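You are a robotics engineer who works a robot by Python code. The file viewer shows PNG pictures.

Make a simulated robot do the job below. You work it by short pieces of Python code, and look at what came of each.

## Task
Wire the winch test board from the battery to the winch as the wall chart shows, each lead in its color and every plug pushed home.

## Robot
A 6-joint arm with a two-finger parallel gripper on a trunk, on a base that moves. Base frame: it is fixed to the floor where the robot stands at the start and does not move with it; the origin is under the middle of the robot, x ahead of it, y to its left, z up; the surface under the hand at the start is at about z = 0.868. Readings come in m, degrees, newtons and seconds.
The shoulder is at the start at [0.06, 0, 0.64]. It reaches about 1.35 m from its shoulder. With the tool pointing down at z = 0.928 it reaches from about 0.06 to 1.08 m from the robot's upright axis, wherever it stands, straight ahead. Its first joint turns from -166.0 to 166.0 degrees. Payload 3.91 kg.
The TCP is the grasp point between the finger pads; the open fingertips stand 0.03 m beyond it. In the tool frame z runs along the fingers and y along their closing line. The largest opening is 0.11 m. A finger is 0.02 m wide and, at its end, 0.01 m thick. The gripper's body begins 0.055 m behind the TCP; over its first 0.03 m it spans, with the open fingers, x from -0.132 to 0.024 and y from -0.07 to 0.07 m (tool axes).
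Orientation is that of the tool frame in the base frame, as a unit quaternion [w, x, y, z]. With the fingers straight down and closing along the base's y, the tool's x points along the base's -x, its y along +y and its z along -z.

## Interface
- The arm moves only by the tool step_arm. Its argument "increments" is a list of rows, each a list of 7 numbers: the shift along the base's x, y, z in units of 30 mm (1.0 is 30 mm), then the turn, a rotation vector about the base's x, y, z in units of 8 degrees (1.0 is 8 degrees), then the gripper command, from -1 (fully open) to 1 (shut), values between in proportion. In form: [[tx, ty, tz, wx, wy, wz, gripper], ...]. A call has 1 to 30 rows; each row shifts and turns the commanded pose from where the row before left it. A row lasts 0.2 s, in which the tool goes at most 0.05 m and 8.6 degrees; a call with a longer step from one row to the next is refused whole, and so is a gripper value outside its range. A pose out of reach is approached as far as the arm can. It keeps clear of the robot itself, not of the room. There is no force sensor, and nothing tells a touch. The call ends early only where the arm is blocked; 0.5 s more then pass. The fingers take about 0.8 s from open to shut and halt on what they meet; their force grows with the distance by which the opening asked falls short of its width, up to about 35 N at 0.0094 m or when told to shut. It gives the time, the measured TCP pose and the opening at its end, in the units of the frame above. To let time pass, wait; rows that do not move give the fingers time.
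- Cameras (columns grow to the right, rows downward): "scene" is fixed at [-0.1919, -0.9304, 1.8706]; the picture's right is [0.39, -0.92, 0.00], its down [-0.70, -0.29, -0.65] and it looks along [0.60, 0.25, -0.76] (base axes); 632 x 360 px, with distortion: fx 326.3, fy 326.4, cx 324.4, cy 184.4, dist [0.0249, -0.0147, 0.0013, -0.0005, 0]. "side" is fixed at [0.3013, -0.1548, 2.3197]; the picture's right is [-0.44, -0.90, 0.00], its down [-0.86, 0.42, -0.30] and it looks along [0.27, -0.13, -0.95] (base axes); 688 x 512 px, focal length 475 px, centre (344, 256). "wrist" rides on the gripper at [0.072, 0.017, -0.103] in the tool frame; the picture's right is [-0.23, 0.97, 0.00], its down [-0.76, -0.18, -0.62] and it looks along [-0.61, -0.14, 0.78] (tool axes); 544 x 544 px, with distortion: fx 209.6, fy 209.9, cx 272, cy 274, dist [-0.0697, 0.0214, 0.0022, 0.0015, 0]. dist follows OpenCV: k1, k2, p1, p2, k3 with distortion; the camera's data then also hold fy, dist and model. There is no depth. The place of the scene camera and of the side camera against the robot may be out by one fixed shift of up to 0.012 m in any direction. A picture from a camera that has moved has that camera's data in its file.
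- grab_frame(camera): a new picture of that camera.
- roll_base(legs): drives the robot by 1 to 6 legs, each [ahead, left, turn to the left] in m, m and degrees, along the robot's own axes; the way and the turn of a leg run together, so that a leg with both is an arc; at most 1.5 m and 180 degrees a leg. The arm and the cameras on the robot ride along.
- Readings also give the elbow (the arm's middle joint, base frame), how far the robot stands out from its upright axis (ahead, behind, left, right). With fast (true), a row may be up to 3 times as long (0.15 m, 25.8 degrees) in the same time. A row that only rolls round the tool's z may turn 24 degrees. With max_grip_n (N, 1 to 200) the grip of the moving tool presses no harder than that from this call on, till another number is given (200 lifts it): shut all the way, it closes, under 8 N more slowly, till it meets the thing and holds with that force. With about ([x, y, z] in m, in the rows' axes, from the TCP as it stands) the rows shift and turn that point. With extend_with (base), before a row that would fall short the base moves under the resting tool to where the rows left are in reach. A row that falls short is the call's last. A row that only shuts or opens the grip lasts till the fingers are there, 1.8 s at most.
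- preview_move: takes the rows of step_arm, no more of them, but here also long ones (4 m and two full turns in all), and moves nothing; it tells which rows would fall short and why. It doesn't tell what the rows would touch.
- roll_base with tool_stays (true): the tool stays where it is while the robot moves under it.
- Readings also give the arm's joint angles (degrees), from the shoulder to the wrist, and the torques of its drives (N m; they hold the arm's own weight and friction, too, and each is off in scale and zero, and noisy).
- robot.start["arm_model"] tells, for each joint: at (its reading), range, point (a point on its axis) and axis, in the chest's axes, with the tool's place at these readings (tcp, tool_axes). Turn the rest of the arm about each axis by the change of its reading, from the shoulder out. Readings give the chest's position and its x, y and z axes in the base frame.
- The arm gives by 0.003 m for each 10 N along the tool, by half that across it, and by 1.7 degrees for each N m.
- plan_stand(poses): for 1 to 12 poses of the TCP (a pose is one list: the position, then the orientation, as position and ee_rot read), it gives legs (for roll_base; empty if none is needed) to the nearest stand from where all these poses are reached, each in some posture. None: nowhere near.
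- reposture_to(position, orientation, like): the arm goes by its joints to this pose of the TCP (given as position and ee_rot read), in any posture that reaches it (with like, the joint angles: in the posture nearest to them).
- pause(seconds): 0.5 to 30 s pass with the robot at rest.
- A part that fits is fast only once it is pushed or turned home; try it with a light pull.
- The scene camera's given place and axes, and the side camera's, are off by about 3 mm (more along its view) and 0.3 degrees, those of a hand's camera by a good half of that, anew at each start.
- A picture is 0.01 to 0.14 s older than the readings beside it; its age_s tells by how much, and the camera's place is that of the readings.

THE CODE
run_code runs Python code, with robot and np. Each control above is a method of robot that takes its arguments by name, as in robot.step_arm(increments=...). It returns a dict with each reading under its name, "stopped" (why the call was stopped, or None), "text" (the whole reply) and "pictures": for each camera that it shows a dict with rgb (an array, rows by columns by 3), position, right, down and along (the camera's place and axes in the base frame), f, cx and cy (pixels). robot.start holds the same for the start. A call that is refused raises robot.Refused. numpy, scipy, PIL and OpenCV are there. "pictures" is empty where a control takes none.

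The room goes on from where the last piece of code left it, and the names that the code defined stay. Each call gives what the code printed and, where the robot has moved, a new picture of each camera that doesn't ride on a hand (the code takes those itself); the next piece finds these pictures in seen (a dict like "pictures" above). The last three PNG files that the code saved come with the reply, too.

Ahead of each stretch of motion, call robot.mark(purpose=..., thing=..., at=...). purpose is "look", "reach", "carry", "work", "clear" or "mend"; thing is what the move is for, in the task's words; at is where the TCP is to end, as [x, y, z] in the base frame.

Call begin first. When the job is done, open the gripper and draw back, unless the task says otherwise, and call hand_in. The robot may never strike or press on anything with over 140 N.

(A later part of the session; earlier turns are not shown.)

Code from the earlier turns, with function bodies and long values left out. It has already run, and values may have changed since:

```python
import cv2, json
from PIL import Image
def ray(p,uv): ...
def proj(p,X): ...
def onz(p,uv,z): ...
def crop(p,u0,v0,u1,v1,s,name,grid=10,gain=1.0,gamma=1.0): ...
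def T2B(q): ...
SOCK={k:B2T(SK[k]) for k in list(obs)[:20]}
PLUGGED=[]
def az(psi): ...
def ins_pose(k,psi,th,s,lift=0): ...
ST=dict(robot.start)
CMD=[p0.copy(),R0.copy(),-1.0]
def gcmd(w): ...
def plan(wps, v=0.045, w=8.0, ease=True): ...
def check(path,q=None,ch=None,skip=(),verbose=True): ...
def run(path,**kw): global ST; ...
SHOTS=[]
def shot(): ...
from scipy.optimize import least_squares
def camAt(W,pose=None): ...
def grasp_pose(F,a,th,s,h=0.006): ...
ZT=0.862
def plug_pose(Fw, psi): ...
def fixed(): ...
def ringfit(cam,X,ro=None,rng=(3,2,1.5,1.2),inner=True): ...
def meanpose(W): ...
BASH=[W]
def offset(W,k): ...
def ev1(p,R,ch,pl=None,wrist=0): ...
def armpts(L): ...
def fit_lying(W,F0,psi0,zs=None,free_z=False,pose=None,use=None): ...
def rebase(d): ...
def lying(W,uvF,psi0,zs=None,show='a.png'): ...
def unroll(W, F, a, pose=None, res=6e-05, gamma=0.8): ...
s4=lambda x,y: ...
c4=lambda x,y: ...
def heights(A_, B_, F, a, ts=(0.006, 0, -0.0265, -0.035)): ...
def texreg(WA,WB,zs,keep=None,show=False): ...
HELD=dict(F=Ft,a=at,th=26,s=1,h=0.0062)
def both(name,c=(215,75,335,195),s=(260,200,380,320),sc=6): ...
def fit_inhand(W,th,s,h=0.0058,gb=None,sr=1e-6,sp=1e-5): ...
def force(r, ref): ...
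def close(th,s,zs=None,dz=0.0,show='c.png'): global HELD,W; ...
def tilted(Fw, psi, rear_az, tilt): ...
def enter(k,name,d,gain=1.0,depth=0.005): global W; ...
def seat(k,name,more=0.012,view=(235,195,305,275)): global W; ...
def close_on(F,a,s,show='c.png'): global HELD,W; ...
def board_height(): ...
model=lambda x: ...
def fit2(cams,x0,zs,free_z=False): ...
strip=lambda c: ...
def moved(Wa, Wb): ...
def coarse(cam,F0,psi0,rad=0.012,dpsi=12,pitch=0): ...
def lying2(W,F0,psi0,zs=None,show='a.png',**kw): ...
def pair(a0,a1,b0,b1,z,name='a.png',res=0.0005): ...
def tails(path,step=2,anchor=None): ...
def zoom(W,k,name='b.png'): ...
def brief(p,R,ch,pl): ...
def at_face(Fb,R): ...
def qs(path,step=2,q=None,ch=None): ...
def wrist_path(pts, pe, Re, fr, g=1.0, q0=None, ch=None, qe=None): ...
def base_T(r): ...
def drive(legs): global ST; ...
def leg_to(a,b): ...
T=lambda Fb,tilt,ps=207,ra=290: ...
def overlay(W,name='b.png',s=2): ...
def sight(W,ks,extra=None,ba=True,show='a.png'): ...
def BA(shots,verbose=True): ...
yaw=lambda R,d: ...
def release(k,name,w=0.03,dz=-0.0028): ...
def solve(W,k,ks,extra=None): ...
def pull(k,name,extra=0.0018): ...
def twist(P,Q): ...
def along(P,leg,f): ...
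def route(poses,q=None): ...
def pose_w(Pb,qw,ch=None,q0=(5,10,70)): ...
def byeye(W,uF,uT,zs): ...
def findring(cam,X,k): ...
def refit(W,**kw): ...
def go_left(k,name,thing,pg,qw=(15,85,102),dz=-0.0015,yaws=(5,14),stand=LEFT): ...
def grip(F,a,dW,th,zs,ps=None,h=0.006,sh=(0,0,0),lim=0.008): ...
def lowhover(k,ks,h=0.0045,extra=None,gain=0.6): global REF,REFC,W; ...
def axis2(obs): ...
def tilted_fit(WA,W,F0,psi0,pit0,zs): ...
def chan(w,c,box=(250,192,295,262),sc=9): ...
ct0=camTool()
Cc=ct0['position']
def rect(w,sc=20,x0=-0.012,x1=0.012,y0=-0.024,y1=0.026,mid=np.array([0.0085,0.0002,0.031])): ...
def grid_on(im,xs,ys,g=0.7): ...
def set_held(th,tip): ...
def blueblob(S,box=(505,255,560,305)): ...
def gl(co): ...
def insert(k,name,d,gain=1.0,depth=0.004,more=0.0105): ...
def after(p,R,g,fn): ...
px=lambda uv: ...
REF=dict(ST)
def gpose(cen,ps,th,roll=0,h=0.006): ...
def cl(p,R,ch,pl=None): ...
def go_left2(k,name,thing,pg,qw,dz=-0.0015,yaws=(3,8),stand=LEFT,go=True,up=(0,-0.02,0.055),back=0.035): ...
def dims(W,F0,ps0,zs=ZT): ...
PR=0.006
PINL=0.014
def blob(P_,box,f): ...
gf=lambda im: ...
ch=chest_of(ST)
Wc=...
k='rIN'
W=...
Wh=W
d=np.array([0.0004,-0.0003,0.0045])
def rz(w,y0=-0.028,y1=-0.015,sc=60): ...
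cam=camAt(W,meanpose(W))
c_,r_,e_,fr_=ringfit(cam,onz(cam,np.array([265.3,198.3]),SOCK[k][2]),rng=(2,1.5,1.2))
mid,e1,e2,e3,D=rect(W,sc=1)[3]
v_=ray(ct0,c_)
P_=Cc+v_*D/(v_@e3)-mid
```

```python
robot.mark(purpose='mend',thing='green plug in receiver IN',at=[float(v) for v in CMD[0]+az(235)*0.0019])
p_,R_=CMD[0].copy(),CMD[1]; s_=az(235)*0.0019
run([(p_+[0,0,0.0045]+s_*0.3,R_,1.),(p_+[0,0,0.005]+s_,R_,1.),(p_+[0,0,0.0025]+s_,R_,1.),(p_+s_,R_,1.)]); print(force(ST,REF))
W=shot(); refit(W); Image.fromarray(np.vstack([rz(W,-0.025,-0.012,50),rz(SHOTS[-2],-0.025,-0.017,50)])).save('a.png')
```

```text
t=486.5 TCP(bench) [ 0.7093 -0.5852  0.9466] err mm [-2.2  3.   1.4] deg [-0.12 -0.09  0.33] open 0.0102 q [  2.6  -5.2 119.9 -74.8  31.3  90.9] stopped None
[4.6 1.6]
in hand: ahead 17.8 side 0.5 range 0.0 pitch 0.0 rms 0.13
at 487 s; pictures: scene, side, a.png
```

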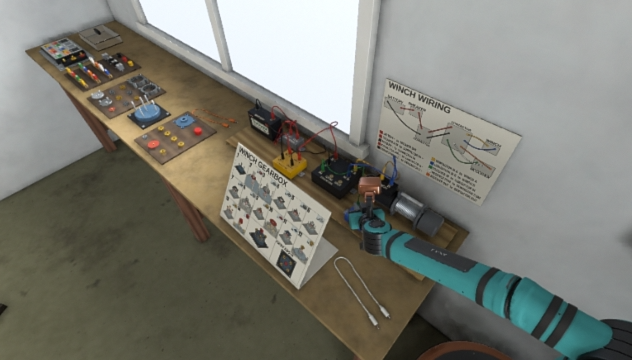

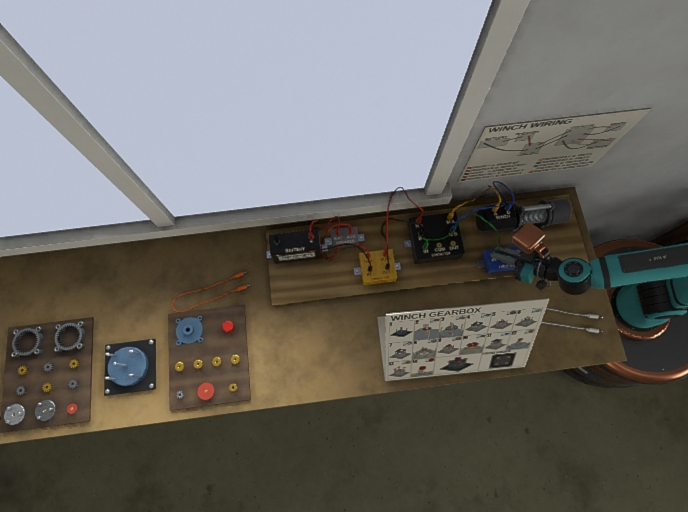

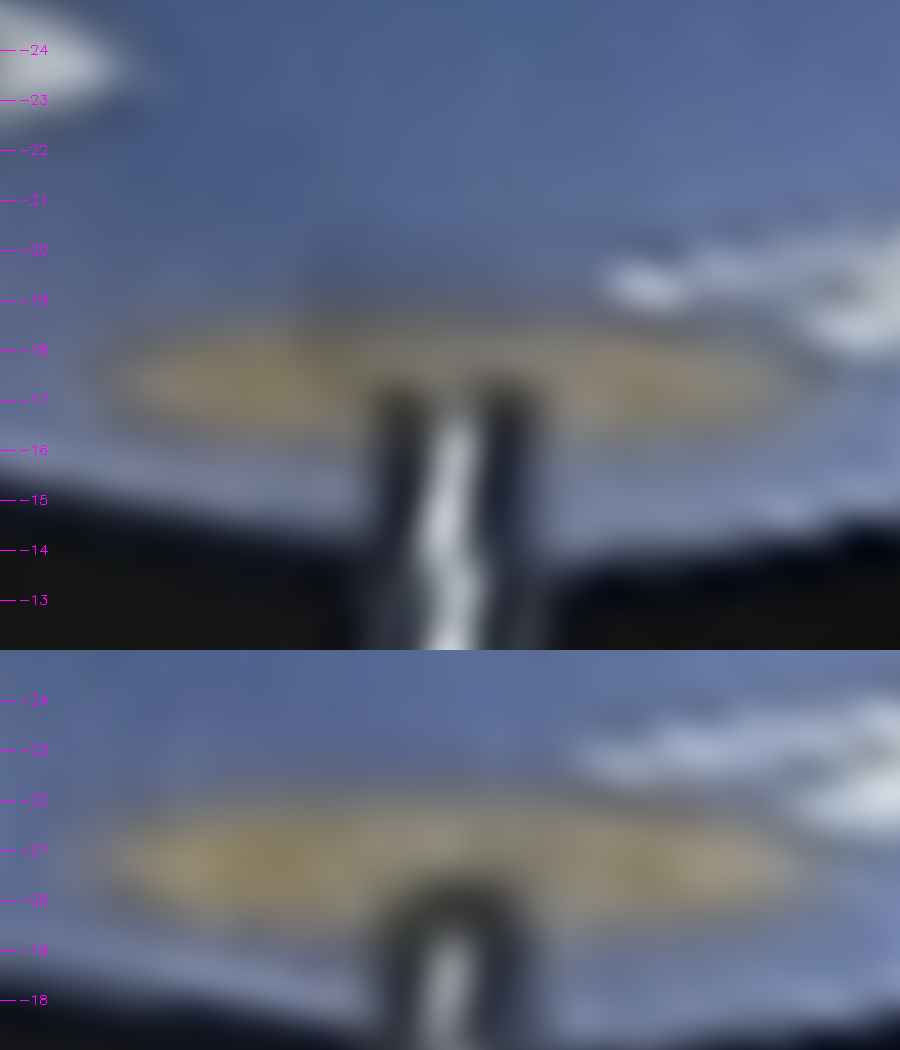

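```python
robot.mark(purpose='work',thing='press home green plug in receiver IN',at=[float(v) for v in CMD[0]-[0,0,0.0105]])
ok=seat(k,'green plug in receiver IN',more=0.0145); print(ok)
Image.fromarray(np.hstack([grid_on(*rect(w,y0=-0.034,y1=0.024,sc=14)[:3]) for w in SHOTS[-2:]])).save('a.png')
```

```text
t=487.5 TCP(bench) [ 0.7094 -0.5865  0.9365] err mm [-2.2  1.7  5.8] deg [ 0.22 -0.47  0.23] open 0.0102 q [  2.3  -4.8 120.8 -78.   31.5  94.4] stopped None
press force [18.7  7. ] hand sank 10.1 mm
in hand: ahead 17.8 side 0.5 range 0.0 pitch 0.0 rms 0.21
t=488.1 TCP(bench) [ 0.7095 -0.5863  0.9367] err mm [-2.   1.9  0. ] deg [-0.14 -0.22  0.26] open 0.0102 q [  2.4  -4.9 120.7 -77.1  31.4  93.5] stopped None
pull force [ 1.1 -0.2] hand rose 0.2 mm
t=488.5 TCP(bench) [ 0.7096 -0.5863  0.9368] err mm [-1.9  1.9 -1.4] deg [-0.31 -0.15  0.2 ] open 0.0102 q [  2.4  -4.9 120.7 -76.6  31.3  93. ] stopped None
pull force [-0.4 -2.1]
True
at 488 s; pictures: scene, side, b.png, a.png
```

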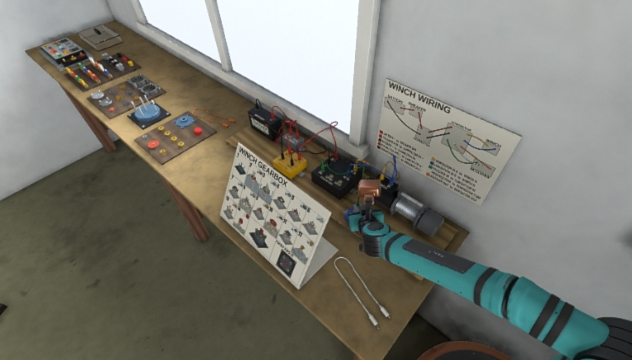

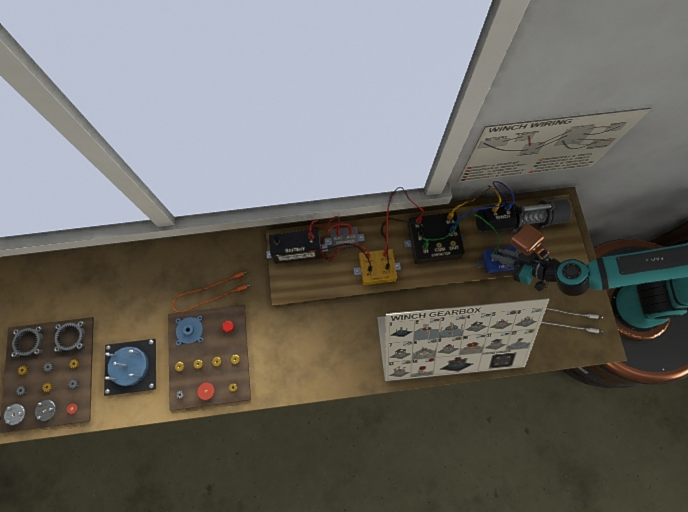

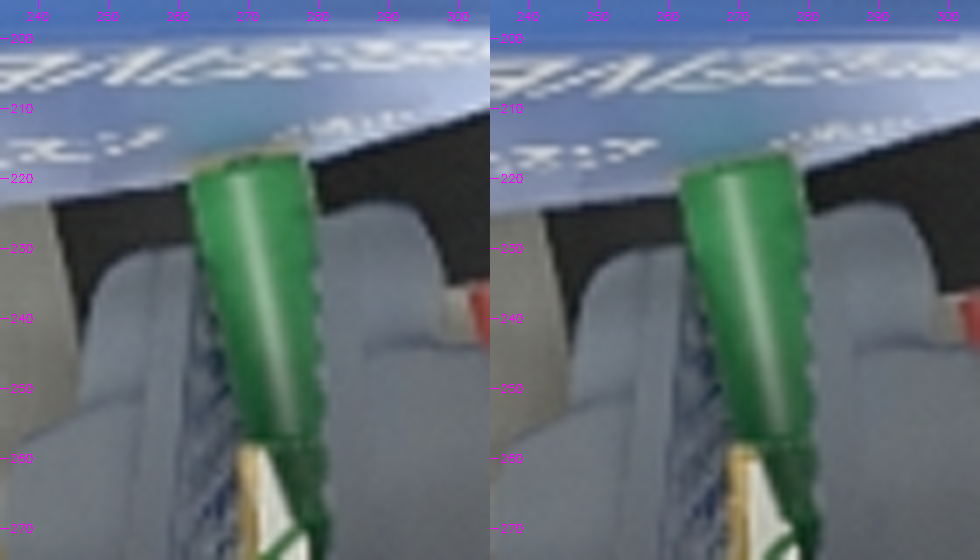

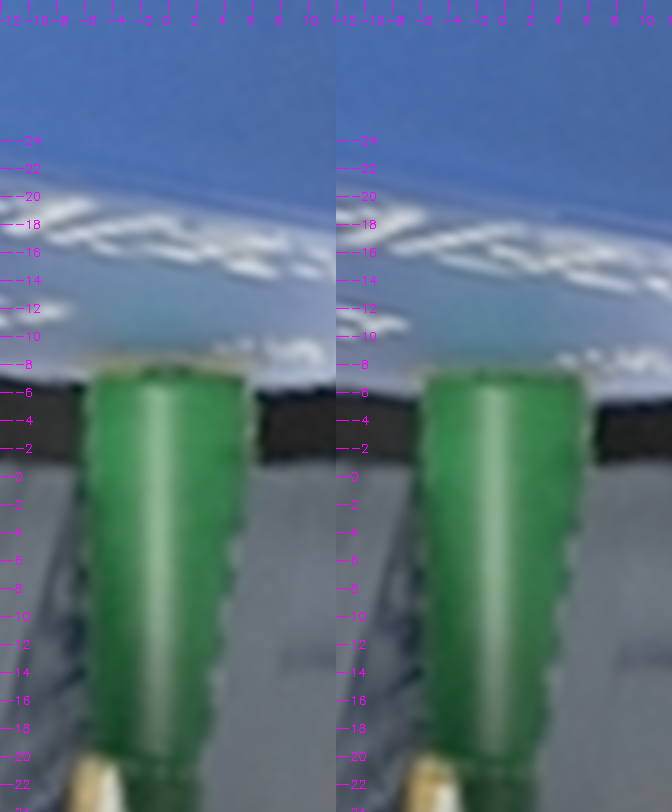

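```python
S,C=pair(0.38,0.62,-0.92,-0.60,ZT+PR,res=0.00045)
for Fb_,ps in (([0.4995,-0.861],258),([0.456,-0.849],260)):
    for th in (26,28,30):
        p_,R_=grasp_pose(T2B(Fb_+[ZT+PR]),az(ps),th,1); print(Fb_,th,ev1(p_,R_,ch))
    for yw in (250,243):
        p_,R_=grasp_pose(T2B(Fb_+[ZT+PR]),az(yw),28,1); print('  yaw',yw,ev1(p_,R_,ch))
for ps in (205,210,215,220): print(ps,ev1(*ins_pose('rCOM',ps,28,1),ch,PLUGGED+['rIN']))
```

```text
[0.4995, -0.861] 26 hand=21 housing/table | q=[ -6  -8 119   7  94  16] arm=90 wrist/card self=16
[0.4995, -0.861] 28 hand=16 housing/table | q=[ -6  -7 119   8  95  15] arm=84 wrist/card self=15
[0.4995, -0.861] 30 hand=11 housing/table | q=[ -6  -6 118   8  97  15] arm=78 wrist/card self=14
  yaw 250 hand=16 housing/table | q=[ -4  -8 119  11  94  21] arm=87 wrist/card self=17
  yaw 243 hand=16 housing/table | q=[ -2  -8 120  13  93  26] arm=92 wrist/card self=20
[0.456, -0.849] 26 hand=21 housing/table | q=[-11  -6 117   9  93  19] arm=73 wrist/card self=17
[0.456, -0.849] 28 hand=16 housing/table | q=[-11  -5 117   9  95  18] arm=67 wrist/card self=16
[0.456, -0.849] 30 hand=11 housing/table | q=[-11  -4 117  10  96  18] arm=61 wrist/card self=15
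  yaw 250 hand=16 housing/table | q=[ -9  -6 118  13  93  25] arm=76 wrist/card self=19
  yaw 243 hand=16 housing/table | q=[ -7  -7 119  15  92  30] arm=82 wrist/card self=22
205 hand=27 fing/receiver | q=[ -4  -1 118 -72  60 106] arm=40 wrist/card self=35
210 hand=27 fing/receiver | q=[ -3  -3 120 -73  55 104] arm=57 wrist/card self=38
215 hand=27 fing/receiver | q=[ -2  -4 121 -75  49 102] arm=74 wrist/card self=41
220 hand=27 fing/receiver | q=[ -1  -6 122 -76  44 100] arm=77 wrist/receiver self=44
at 488 s; pictures: a.png
```

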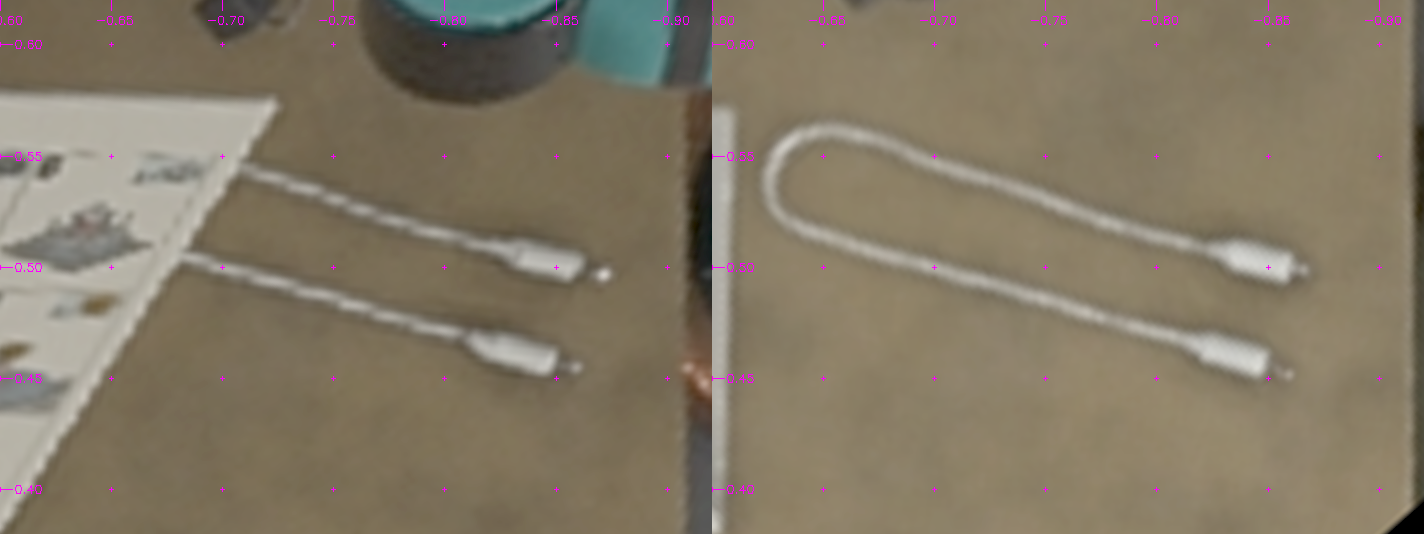

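```python
Fb=T2B([0.4995,-0.861,ZT+PR]); th=27
pg,Rg=grasp_pose(Fb,az(254),th,1); ph=pg+[0,0,0.032]
g=gcmd(0.03); dz=-0.002; p0,R0=CMD[0]+[0,0,dz],CMD[1].copy()
p1=p0-R0[:,2]*0.026+[0,0,0.005]
wp=after(p1,R0,g,lambda:wrist_path([T2B([0.665,-0.635,0.995]),T2B([0.605,-0.72,1.015]),T2B([0.55,-0.79,0.995]),T2B([0.513,-0.828,0.955])],ph,Rg,[[.14,.1,.14],[.42,.38,.42],[.7,.68,.7],[.93,.93,.93]],g=g))
wps=[(p1,R0,g)]+wp
path=plan(wps); c=check(path)
if c['hand']>0.02 and c['arm']>0.03 and c['self']>0.008:
    release(k,'green plug in receiver IN',w=0.028,dz=dz)
    robot.mark(purpose='reach',thing='white lead, first plug',at=[float(v) for v in pg])
    path=plan(wps); run(path[:2]); WA=shot(); run(path[2:]); W=shot()
    F,a,dW=lying2(W,Fb,257)
    u=proj(camAt(WA,meanpose(WA)),T2B(SOCK['rIN'])).astype(int); crop(WA,u[0]-60,u[1]-30,u[0]+90,u[1]+70,6,'c.png',gamma=0.7)
    S,C=both('b.png',c=(300,130,430,250),s=(405,180,545,300),sc=6)
```

```text
n=15 hand 43 fing/receiver@0 arm 86 wrist/receiver@0 self 14 jm 18 dq 10 min|j6| 33 q [ -5.  -8. 117.   9.  97.  19.]
t=489.0 TCP(bench) [ 0.7102 -0.5849  0.936 ] err mm [-1.3  3.3 -0.2] deg [-0.1  -0.39  0.37] open 0.0284 q [  2.3  -4.7 120.7 -77.6  31.4  93.9] stopped None
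t=490.1 TCP(bench) [ 0.6775 -0.6188  0.9817] err mm [-0.6  4.1  0.2] deg [ 0.12 -0.37  0.42] open 0.0294 q [ -1.2  -9.5 119.8 -66.6  36.6  83.9] stopped None
t=493.4 TCP(bench) [ 0.5063 -0.83    0.9269] err mm [-1.4  2.6  1.6] deg [0.42 0.45 0.01] open 0.0294 q [ -4.7  -8.7 116.2   9.2  97.4  18.5] stopped None
face [ 0.5004 -0.8595  0.868 ] psi 255.5 rms 0.23 | by size dz -2.2 | pose-cmd [-0.5  1.6  1.3]
at 493 s; pictures: scene, side, a.png, c.png, b.png
```

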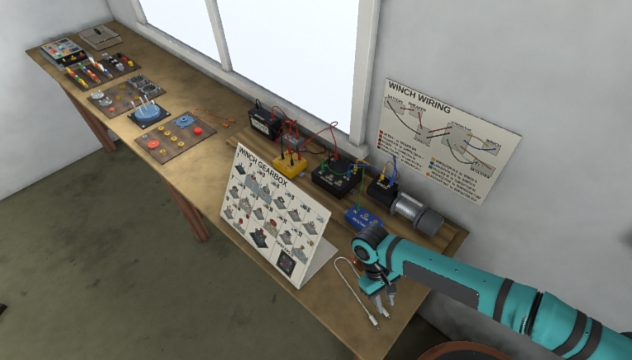

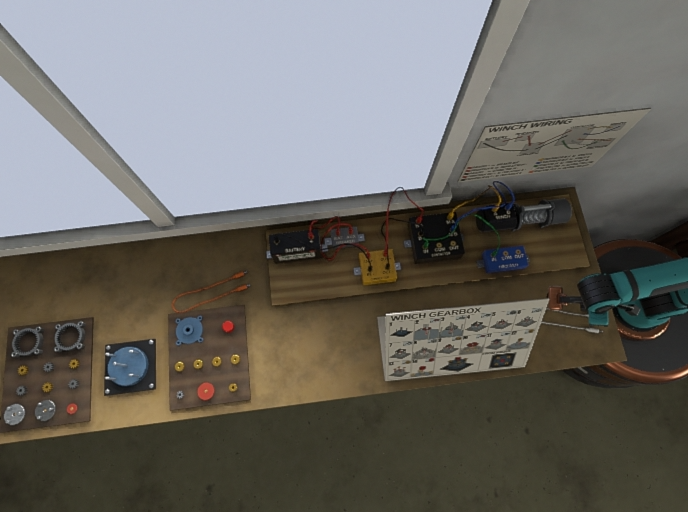

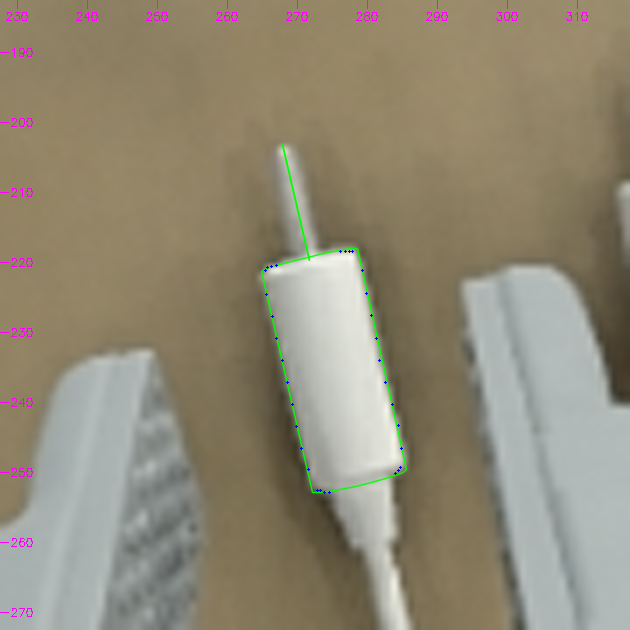

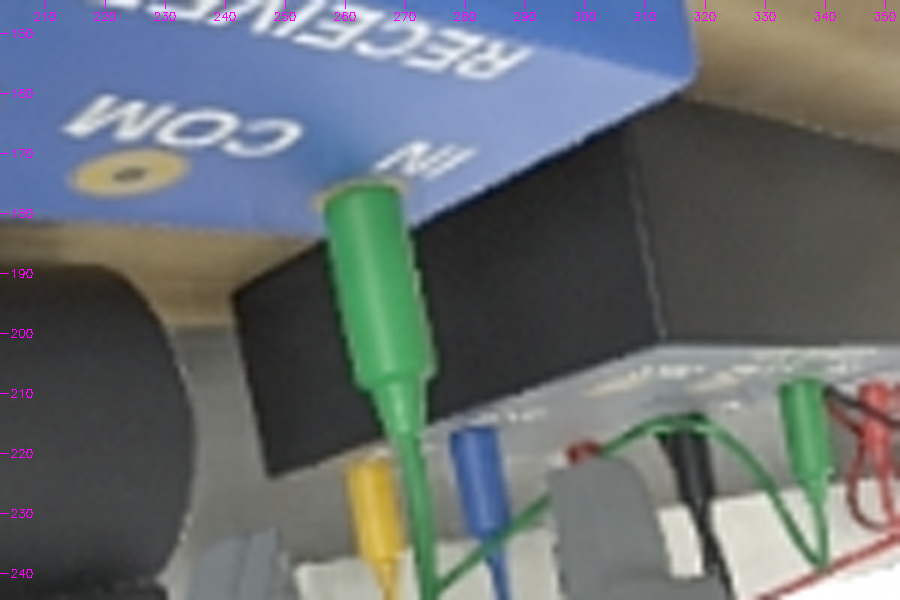

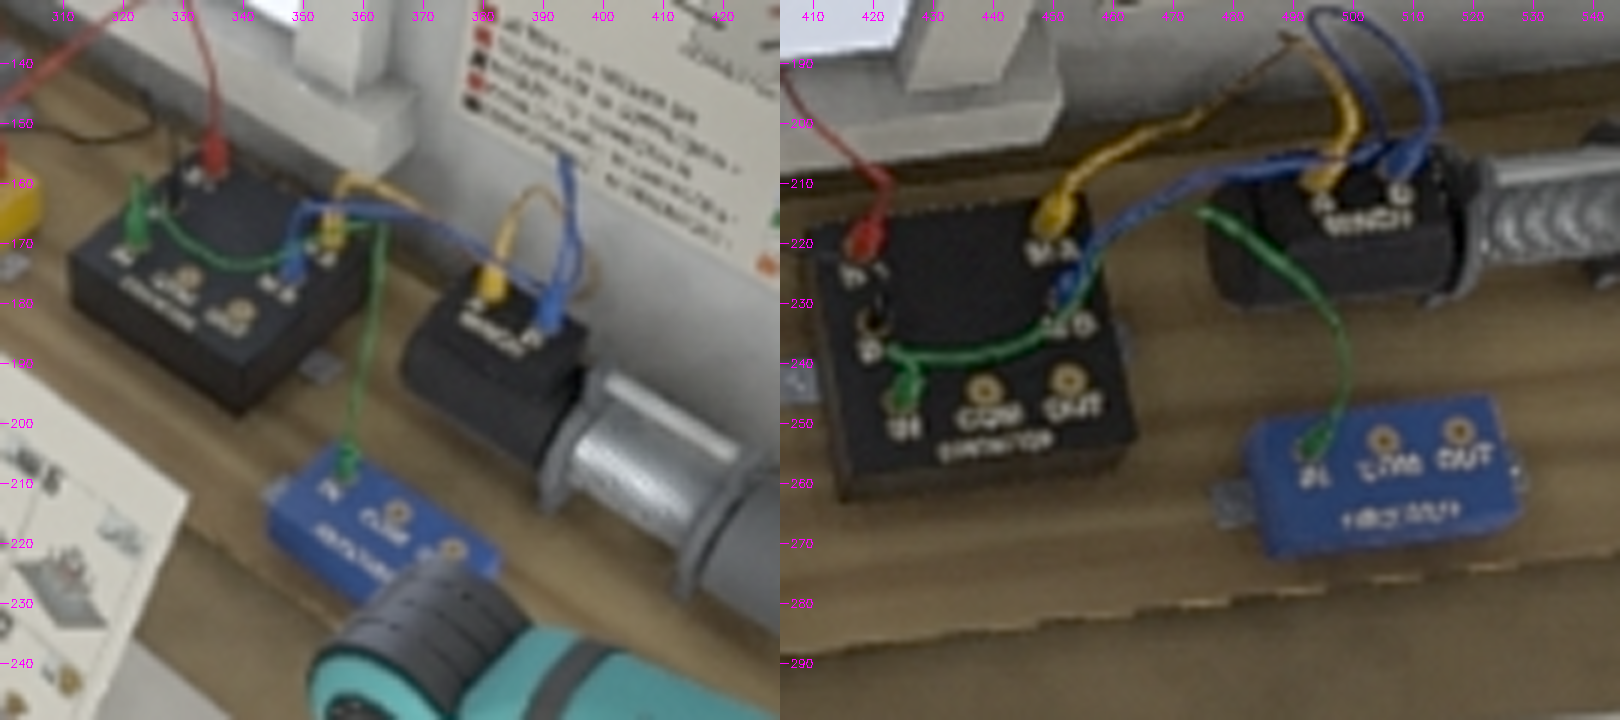

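```python
print(grip(F+a*0.0015,a,dW,27,ZT,ps=254.5,h=0.0058)); Wc=W
Image.fromarray(grid_on(*rect(W,y0=-0.028,y1=0.026,sc=14)[:3])).save('a.png')
k='rCOM'; p0,R0=CMD[0].copy(),CMD[1].copy()
ph,Rh=plug_pose(T2B(SOCK[k]+[0,0,0.041]),213)
pe,Re,_=T([0.69,-0.645,1.03],24,213,318)
wp=after(p0+[0,0,0.03],R0,1.,lambda:wrist_path([T2B([0.525,-0.815,0.99]),T2B([0.56,-0.77,1.06]),T2B([0.615,-0.715,1.085])],pe,Re,[[.03,.15,.15],[.2,.45,.45],[.55,.75,.76]]))
wps=[(p0+[0,0,0.03],R0,1.)]+wp+[T([0.72,-0.613,0.985],9,213,312),(ph,Rh,1.)]
path=plan(wps,v=0.032); c=check(path); tails(path,2)
```

```text
n=2 hand 18 housing/table@1 arm 91 wrist/card@0 self 15 jm 19 dq 2 min|j6| 94 q [ -5.  -8. 119.   9.  94.  18.]
t=494.3 TCP(bench) [ 0.5061 -0.8306  0.894 ] err mm [-1.9  3.5  1.3] deg [-0.12  0.12 -0.06] open 0.0294 q [ -5.   -7.7 118.9   8.8  94.3  18. ] stopped None
t=494.8 TCP(bench) [ 0.5071 -0.8307  0.8946] err mm [-1.   3.4  1.9] deg [ 0.36  0.46 -0.07] open 0.0101 q [ -4.9  -7.8 119.    9.   94.1  17.6] stopped None
corner above surface 1.3 mm
in hand: ahead 20.1 side 0.4 range 0.0 pitch 0.0 rms 0.25
True
n=19 hand 35 housing/table@0 arm 62 wrist/card@18 self 15 jm 19 dq 12 min|j6| 46 q [ -3.  -5. 118. -72.  53.  99.]
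[ 0.5   -0.861  0.883] tail az 74 el 0 | hand az 74 el 63 
[ 0.506 -0.847  0.933] tail az 66 el 9 | hand az 65 el 72 
[ 0.52  -0.822  0.97 ] tail az 56 el 21 | hand az 36 el 83 
[ 0.535 -0.793  1.003] tail az 43 el 31 | hand az 278 el 83 
[ 0.557 -0.761  1.026] tail az 27 el 41 | hand az 252 el 72 
[ 0.59  -0.725  1.043] tail az 10 el 50 | hand az 240 el 59 
[ 0.633 -0.687  1.049] tail az 348 el 58 | hand az 232 el 46 
[ 0.687 -0.648  1.032] tail az 321 el 66 | hand az 227 el 32 
[ 0.718 -0.615  0.991] tail az 314 el 79 | hand az 219 el 28 
[ 0.724 -0.608  0.948] tail az 48 el 90 | hand az 213 el 27 
[ 0.724 -0.608  0.948] tail az 48 el 90 | hand az 213 el 27
at 495 s; pictures: scene, side, c.png, a.png
```

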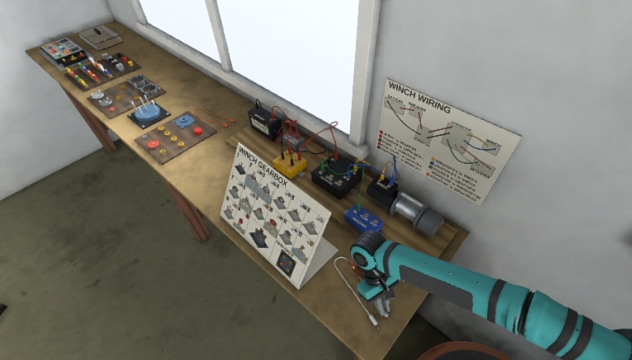

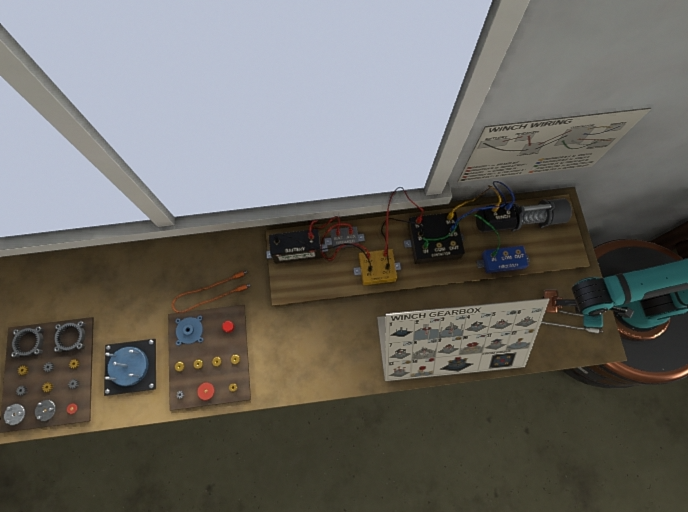

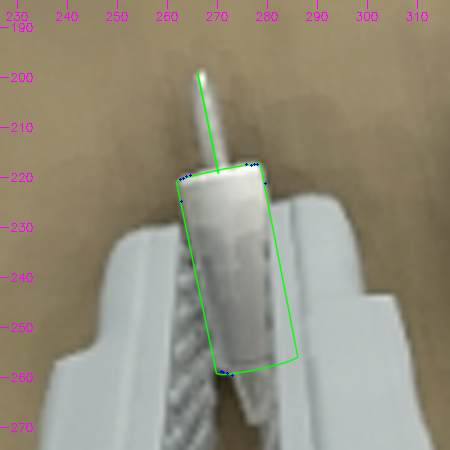

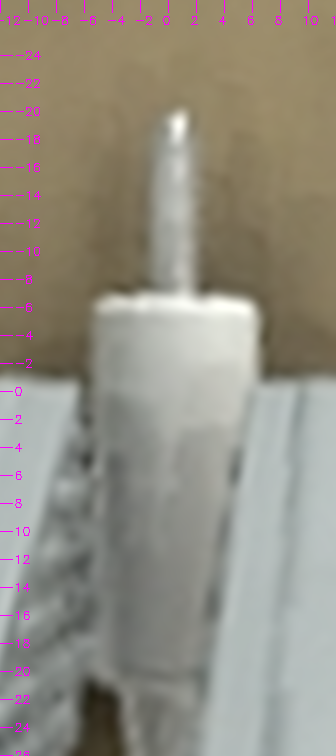

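```python
if c['hand']>0.02 and c['arm']>0.035:
    robot.mark(purpose='carry',thing='white lead to receiver COM',at=[float(v) for v in ph])
    run(path); W=shot(); d=solve(W,k,['rCOM','rOUT'])
    S,C=fixed(); Image.fromarray(np.hstack([W['rgb'],crop(C,300,180,436,316+20,4,None,gamma=0.7)[80:],crop(S,480,220,616,356,4,None,gamma=0.7)])).save('b.png')
    Image.fromarray(np.hstack([grid_on(*rect(w,y0=-0.028,y1=0.026,sc=14)[:3]) for w in (Wc,W)])).save('a.png')
```

```text
t=499.3 TCP(bench) [ 0.6992 -0.6177  0.9787] err mm [-2.9  4.6  2.1] deg [ 0.07 -0.1   0.5 ] open 0.0101 q [ -3.1  -5.6 117.4 -72.2  52.9  98.3] stopped None
rCOM [-0.6 -0. ] r 7.3 e 0.14 f 0.92; rOUT [ 0.4 -0.1] r 7.2 e 0.13 f 1.00; 
rms 0.60 mount [ 0.5 -1.5  1.4] [ 0.14 -0.15 -0.06] scale 0.0020
shot 172 d [-1.6 -0.5  0.6] [-0.    0.02  0.01] {'rCOM': (0.1, -0.0), 'rOUT': (-0.1, 0.0)}
in hand: ahead 19.5 side 0.4 range 0.0 pitch 0.0 rms 0.30
pin tip - socket (mm) [-3.5  2.8 30.4] toward hand 1.4 sideways -4.3 axis [0.1 0. ]
sigma [0.6 0.3 0.2] pose-cmd [-3.3  2.6  2.6]
at 499 s; pictures: scene, side, c.png, b.png, a.png
```

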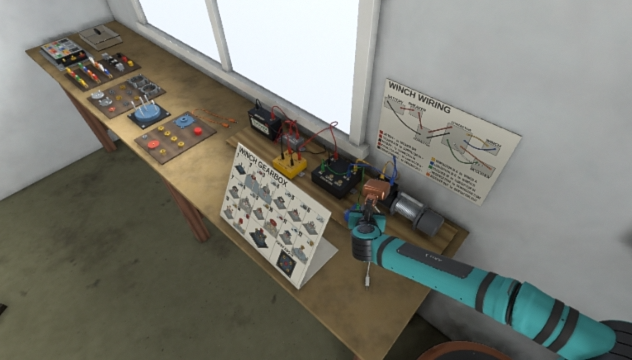

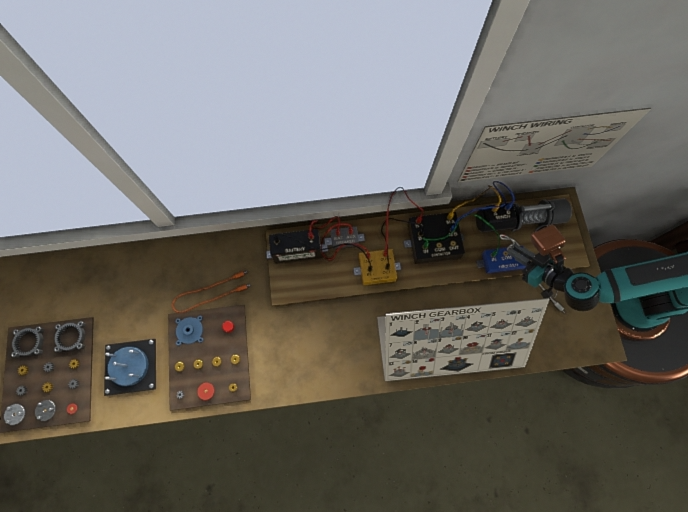

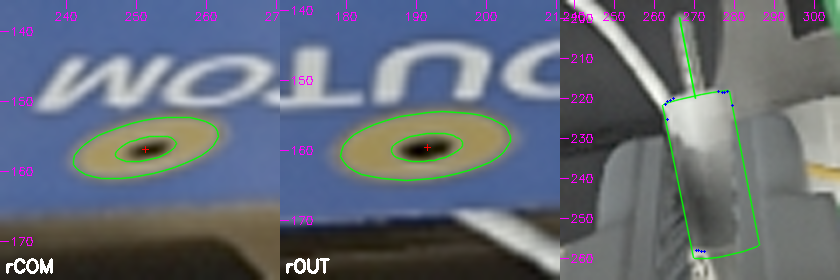

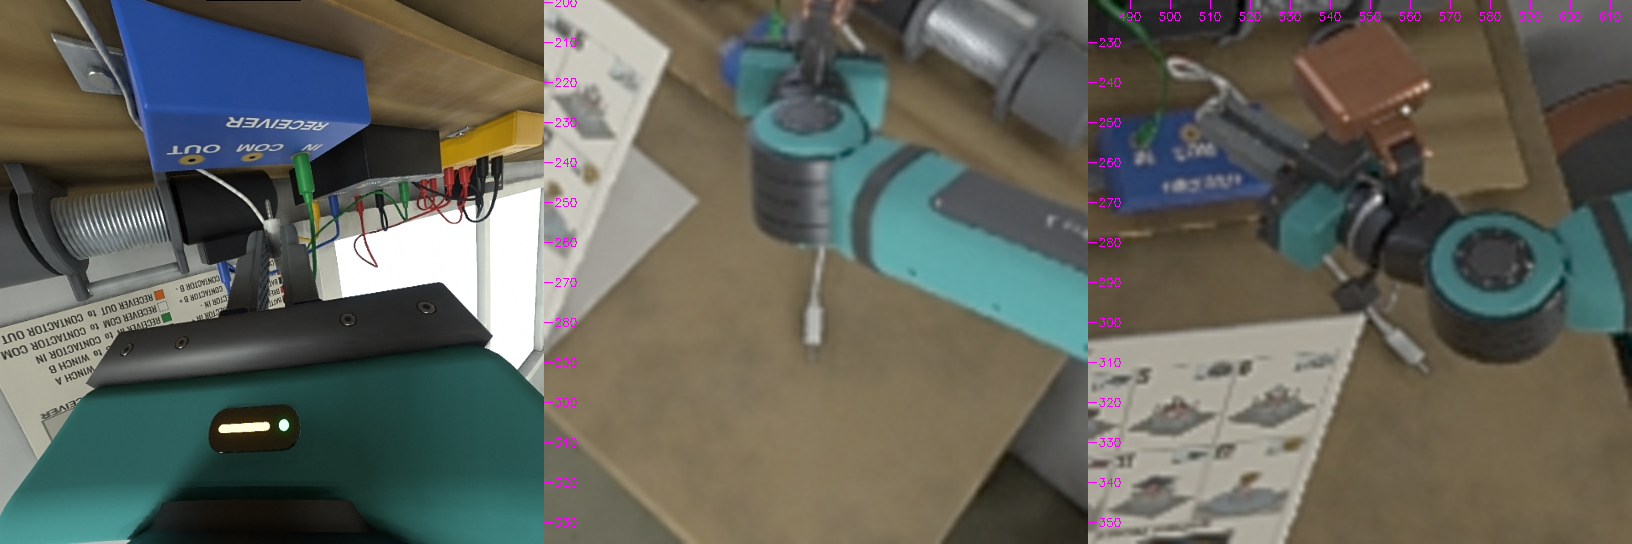

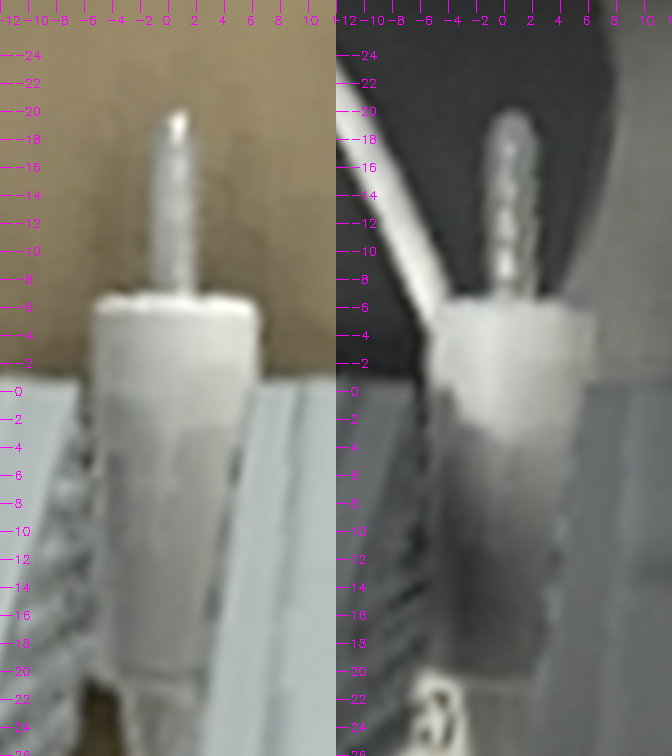

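```python
Wh=W; d=lowhover(k,['rCOM','rOUT'],gain=0.75); zoom(W,k)
def pinx(w,y0,y1):
    im,xs_,ys_,(mid,e1,e2,e3,D)=rect(w,sc=10,x0=-0.004,x1=0.0045,y0=y0,y1=y1); pr=im.mean(0); g_=np.linalg.norm(np.gradient(pr,axis=0),axis=1)
    iL=np.argmax(g_*(xs_>-0.0024)*(xs_<-0.0009)); iR=np.argmax(g_*(xs_>0.0015)*(xs_<0.003)); x=(xs_[iL]+xs_[iR])/2*1e3
    tip=HELD['F']+HELD['a']*PINL; print('pin edges %.2f %.2f centre %.2f -> range %.1f, model %.1f'%(xs_[iL]*1e3,xs_[iR]*1e3,x,(x-0.1)/0.104,(tip-mid)@e3*1e3))
for w in (Wh,W): pinx(w,-0.017,-0.011)
for i in (163,164): pinx(SHOTS[i],-0.019,-0.015)
pinx(SHOTS[156],-0.017,-0.008)
Image.fromarray(np.hstack([grid_on(*rect(w,y0=-0.032,y1=0.026,sc=14)[:3]) for w in (Wh,W)])).save('a.png')
```

```text
n=4 hand 42 fing/receiver@2 arm 65 wrist/card@0 self 40 jm 27 dq 2 min|j6| 52 q [ -3.  -5. 120. -74.  52. 102.]
t=500.2 TCP(bench) [ 0.702  -0.6212  0.9525] err mm [-2.8  3.2  1.8] deg [ 0.16 -0.19  0.42] open 0.0101 q [ -2.8  -4.9 119.8 -74.4  51.8 101.8] stopped None
rCOM [ 0.  -0.4] r 6.8 e 0.19 f 0.64; rOUT [-0.6  1.8] r 7.4 e 0.14 f 0.89; 
rms 0.66 mount [ 0.5 -1.4  1.4] [ 0.14 -0.17 -0.04] scale 0.0021
shot 173 d [ 0.9  0.7 -0. ] [ 0.68  0.11 -0.07] {'rCOM': (0.0, 0.8), 'rOUT': (-0.0, -0.4)}
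drop rCOM
rms 0.59 mount [ 0.5 -1.5  1.4] [ 0.14 -0.15 -0.07] scale 0.0021
shot 173 d [-0.3  0.9 -0.4] [0.01 0.   0.  ] {'rOUT': (0.0, -0.0)}
in hand: ahead 19.8 side 0.4 range 0.0 pitch 0.0 rms 0.15
pin tip - socket (mm) [0.4 1.2 2.4] toward hand -1.0 sideways -0.8 axis [0.1 0.1]
sigma [1.3 0.3 0.3] pose-cmd [-2.   2.9  0.8]
pin edges -1.30 2.20 centre 0.45 -> range 3.4, model 3.2
pin edges -1.20 2.20 centre 0.50 -> range 3.8, model 3.2
pin edges -0.90 2.00 centre 0.55 -> range 4.3, model 3.2
pin edges -0.90 2.00 centre 0.55 -> range 4.3, model 3.2
pin edges -1.60 1.80 centre 0.10 -> range -0.0, model 3.2
at 500 s; pictures: scene, side, c.png, b.png, a.png
```

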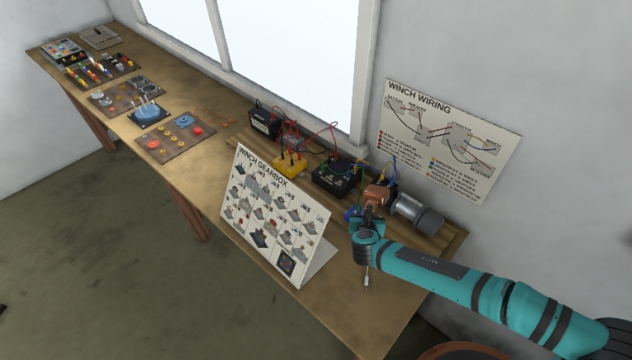

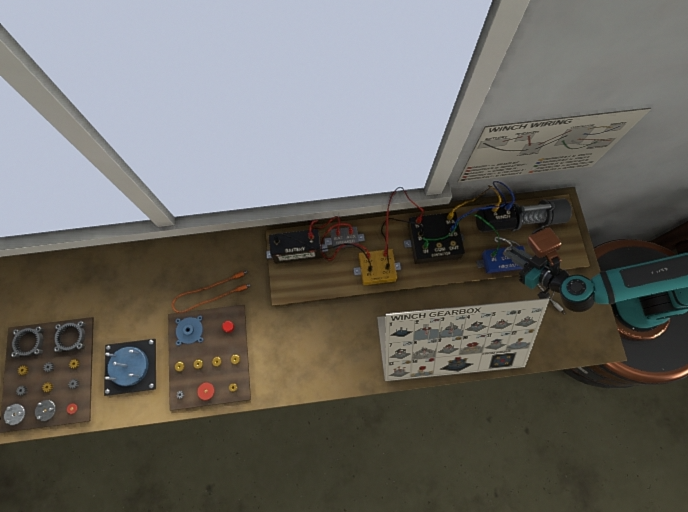

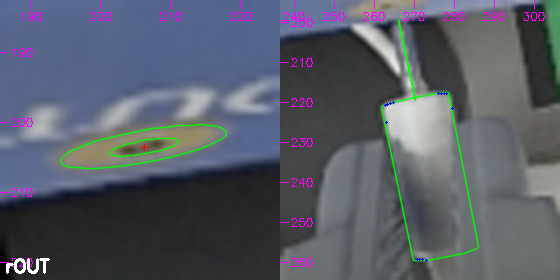

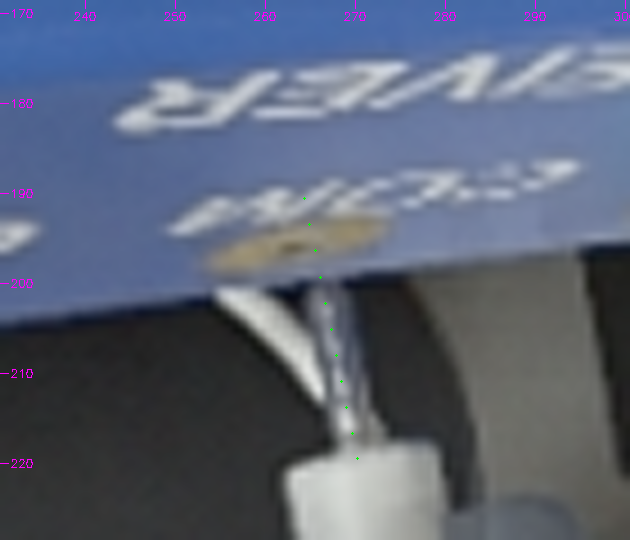

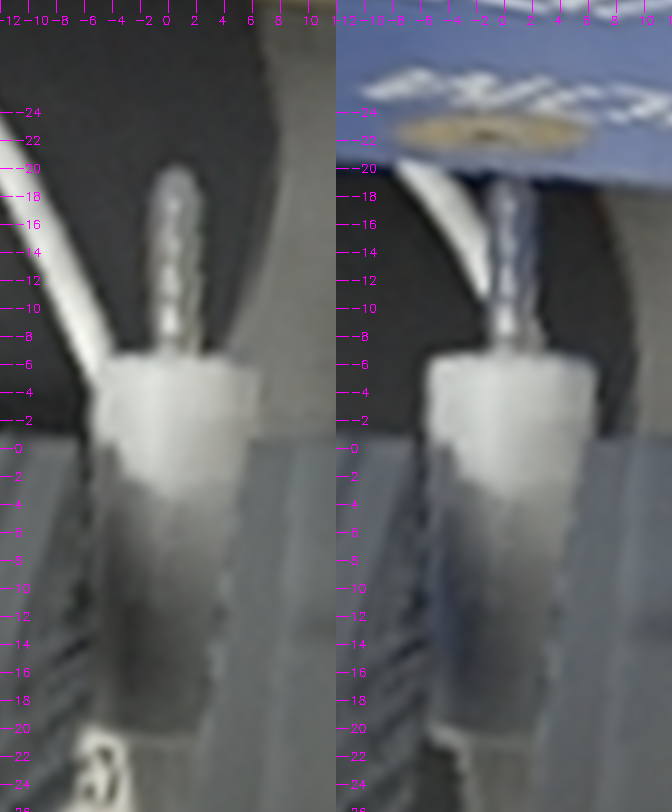

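```python
def ringc(W,q):
    cam=camAt(W,W['pose']); X=T2B(SOCK[q]); im=W['rgb'].astype(float); ch_=im[...,0]+0.5*im[...,1]-1.5*im[...,2]; u0=proj(cam,X)
    ys_,xs_=np.mgrid[int(u0[1])-9:int(u0[1])+10,int(u0[0])-22:int(u0[0])+23]; obs=ch_[ys_,xs_]; s=4
    Y,X_=np.mgrid[:19*s,:45*s]; uv=np.stack([xs_[0,0]+(X_+0.5)/s-0.5,ys_[0,0]+(Y+0.5)/s-0.5],-1)
    G=np.array([[i,j,0] for i in np.linspace(-.008,.008,9) for j in np.linspace(-.008,.008,9)]); U=proj(cam,X+G); H,_=cv2.findHomography(U.astype(np.float32),(G[:,:2]*1e3).astype(np.float32))
    def f(x):
        P_=cv2.perspectiveTransform((uv-x[:2]).reshape(1,-1,2),H).reshape(uv.shape); r=np.hypot(P_[...,0],P_[...,1])
        m=1/(1+np.exp(np.clip((r-x[2])/0.25,-50,50)))-1/(1+np.exp(np.clip((r-2.6)/0.25,-50,50))); m=cv2.GaussianBlur(m,(0,0),abs(x[3])*s).reshape(19,s,45,s).mean((1,3))
        near=(r.reshape(19,s,45,s).mean((1,3))<13); A=np.c_[m[near0],np.ones(near0.sum()),(xs_-u0[0])[near0],(ys_-u0[1])[near0]]
        return A@np.linalg.lstsq(A,obs[near0],rcond=None)[0]-obs[near0]
    P_=cv2.perspectiveTransform(np.stack([xs_,ys_],-1).astype(float).reshape(1,-1,2),H).reshape(xs_.shape+(2,)); near0=cv2.dilate((np.hypot(P_[...,0],P_[...,1])<7.5).astype(np.uint8),np.ones((3,7),np.uint8))>0
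    s_=least_squares(f,[0.,0.,7.1,0.8],diff_step=None,loss='soft_l1',f_scale=8); print(q,'off',np.round(s_.x,2),'old',np.round(W['obs'][q]-u0,2) if q in W['obs'] else None); return u0+s_.x[:2]
for q_ in ('rCOM','rOUT'): ringc(Wh,q_)
o_={q_:ringc(W,q_) for q_ in ('rCOM','rOUT')}; W['obs']=o_; rel=BA(BASH); d=offset(W,k); print(rel(k))
```

```text
rCOM off [ 0.5  -0.05  7.42  1.4 ] old [-0.07  0.  ]
rOUT off [-0.16  0.06  7.45  1.38] old [ 0.07 -0.01]
rCOM off [-0.4  -0.24  7.3   1.64] old None
rOUT off [-0.39 -0.12  7.32  1.44] old [-0.01  0.  ]
rms 0.59 mount [ 0.5 -1.5  1.4] [ 0.14 -0.15 -0.06] scale 0.0021
shot 173 d [-0.4  1.1 -0.2] [ 0.05  0.01 -0.  ] {'rCOM': (0.0, 0.0), 'rOUT': (-0.0, -0.0)}
pin tip - socket (mm) [0.2 1.4 2.6] toward hand -0.9 sideways -1.0 axis [0.1 0.1]
[0.6 0.3 0.1]
at 500 s; pictures: none, as the robot has not moved
```

```python
def insert(k,name,d,gain=1.0,depth=0.0045,more=0.015):
    enter(k,name,d,gain=gain,depth=depth); f=force(ST,REF)
    Image.fromarray(rz(W,-0.025,-0.012,50)).save('a.png')
    if f.mean()>8: print('force high, stopping'); return False
    ok=seat(k,name,more=more); Image.fromarray(np.hstack([grid_on(*rect(w,y0=-0.028,y1=0.006,sc=18)[:3]) for w in SHOTS[-3:]])).save('a.png'); return ok
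print(insert(k,'white plug in receiver COM',np.array([0.0004,0.0016,0.0027])))
```

```text
t=501.2 TCP(bench) [ 0.7013 -0.6229  0.9463] err mm [-3.1  3.1  2.8] deg [ 0.41 -0.24  0.55] open 0.0101 q [ -2.9  -4.9 120.5 -75.2  51.6 103.1] stopped None
force [2.7 3.4]
in hand: ahead 19.9 side 0.4 range 0.0 pitch 0.0 rms 0.20
t=502.2 TCP(bench) [ 0.7025 -0.6227  0.9352] err mm [-1.9  3.3  6.7] deg [ 0.79 -0.8   0.6 ] open 0.0101 q [ -3.   -4.4 121.4 -77.   51.5 105.3] stopped None
press force [19.  10.3] hand sank 11.1 mm
in hand: ahead 19.8 side 0.4 range -0.0 pitch -0.0 rms 0.55
t=502.8 TCP(bench) [ 0.7027 -0.6224  0.9354] err mm [-1.7  3.7  0.2] deg [ 0.24 -0.26  0.57] open 0.0104 q [ -2.9  -4.4 121.1 -75.9  51.4 104.1] stopped None
pull force [ 0.2 -1. ] hand rose 0.2 mm
t=503.2 TCP(bench) [ 0.7027 -0.6223  0.9355] err mm [-1.6  3.7 -1.2] deg [ 0.07 -0.12  0.53] open 0.0104 q [ -2.9  -4.5 121.1 -75.7  51.4 103.9] stopped None
pull force [-3.8 -1.6]
True
at 503 s; pictures: scene, side, b.png, a.png
```

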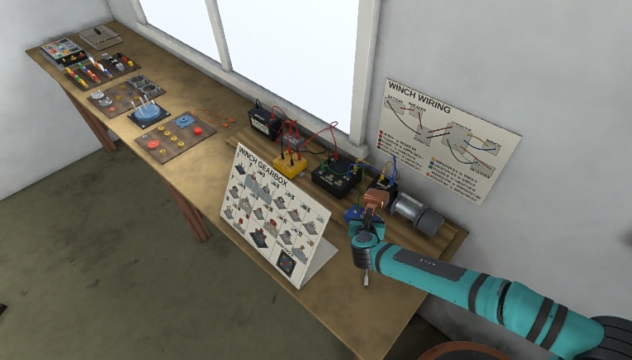

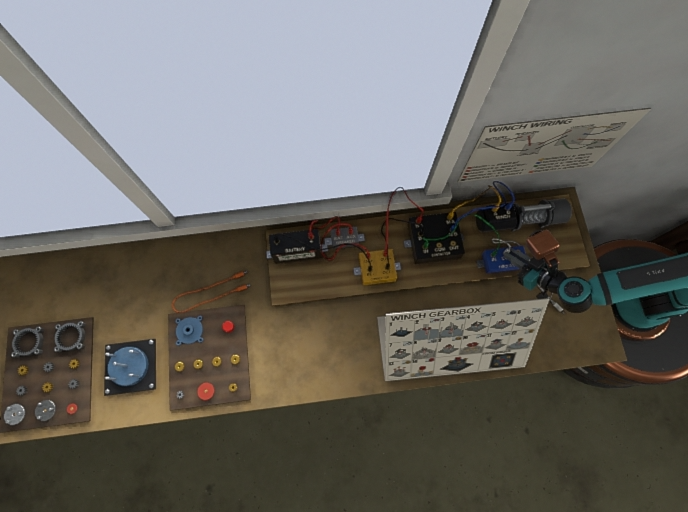

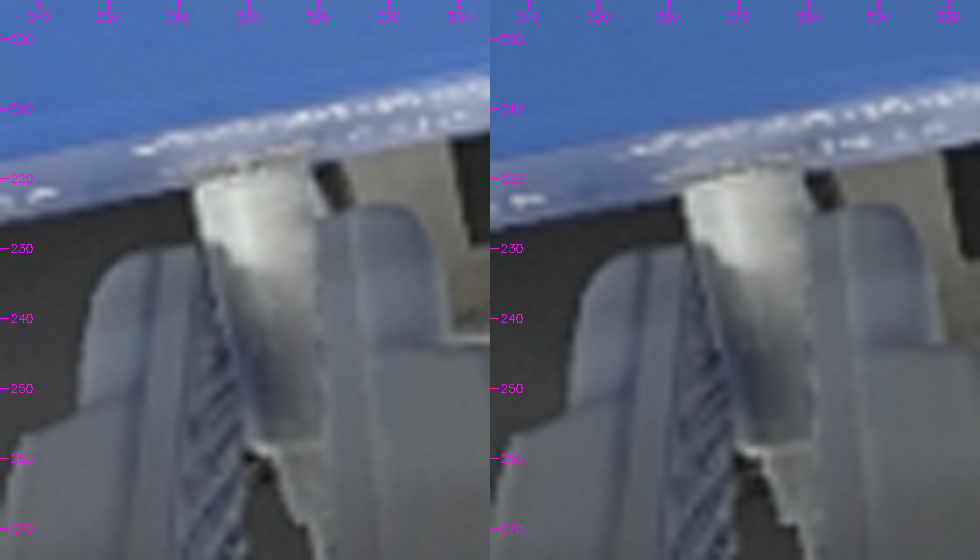

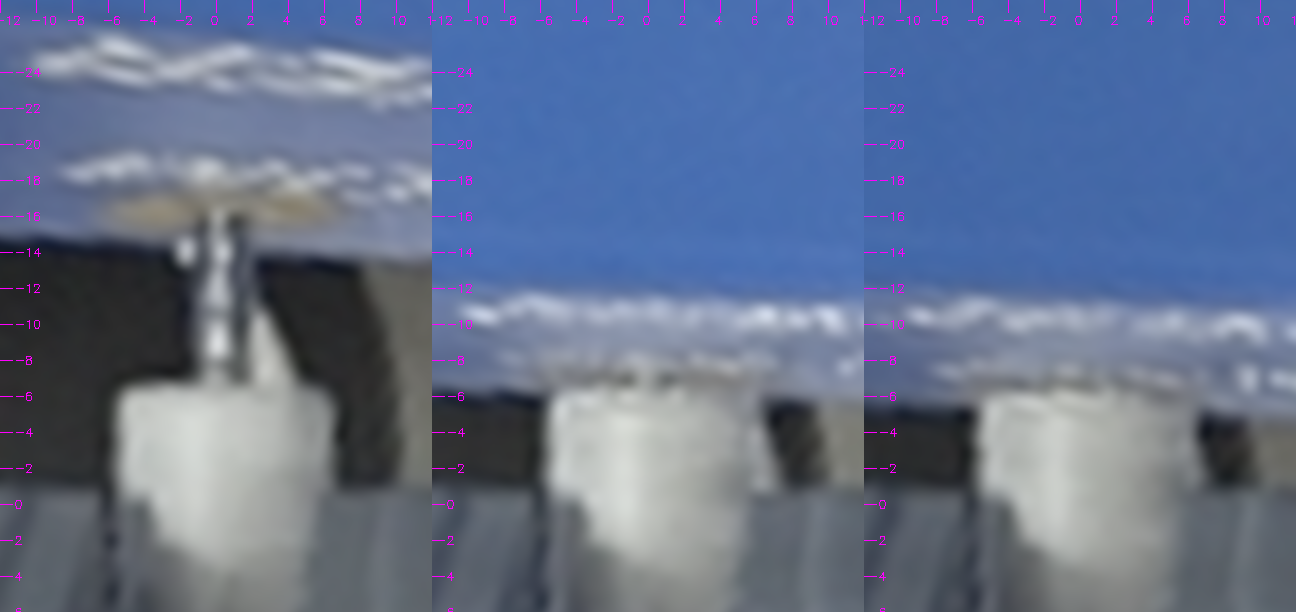

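```python
S,C=pair(0.48,0.68,-0.84,-0.64,ZT+PR,res=0.0003)
```

```text
at 503 s; pictures: a.png
```

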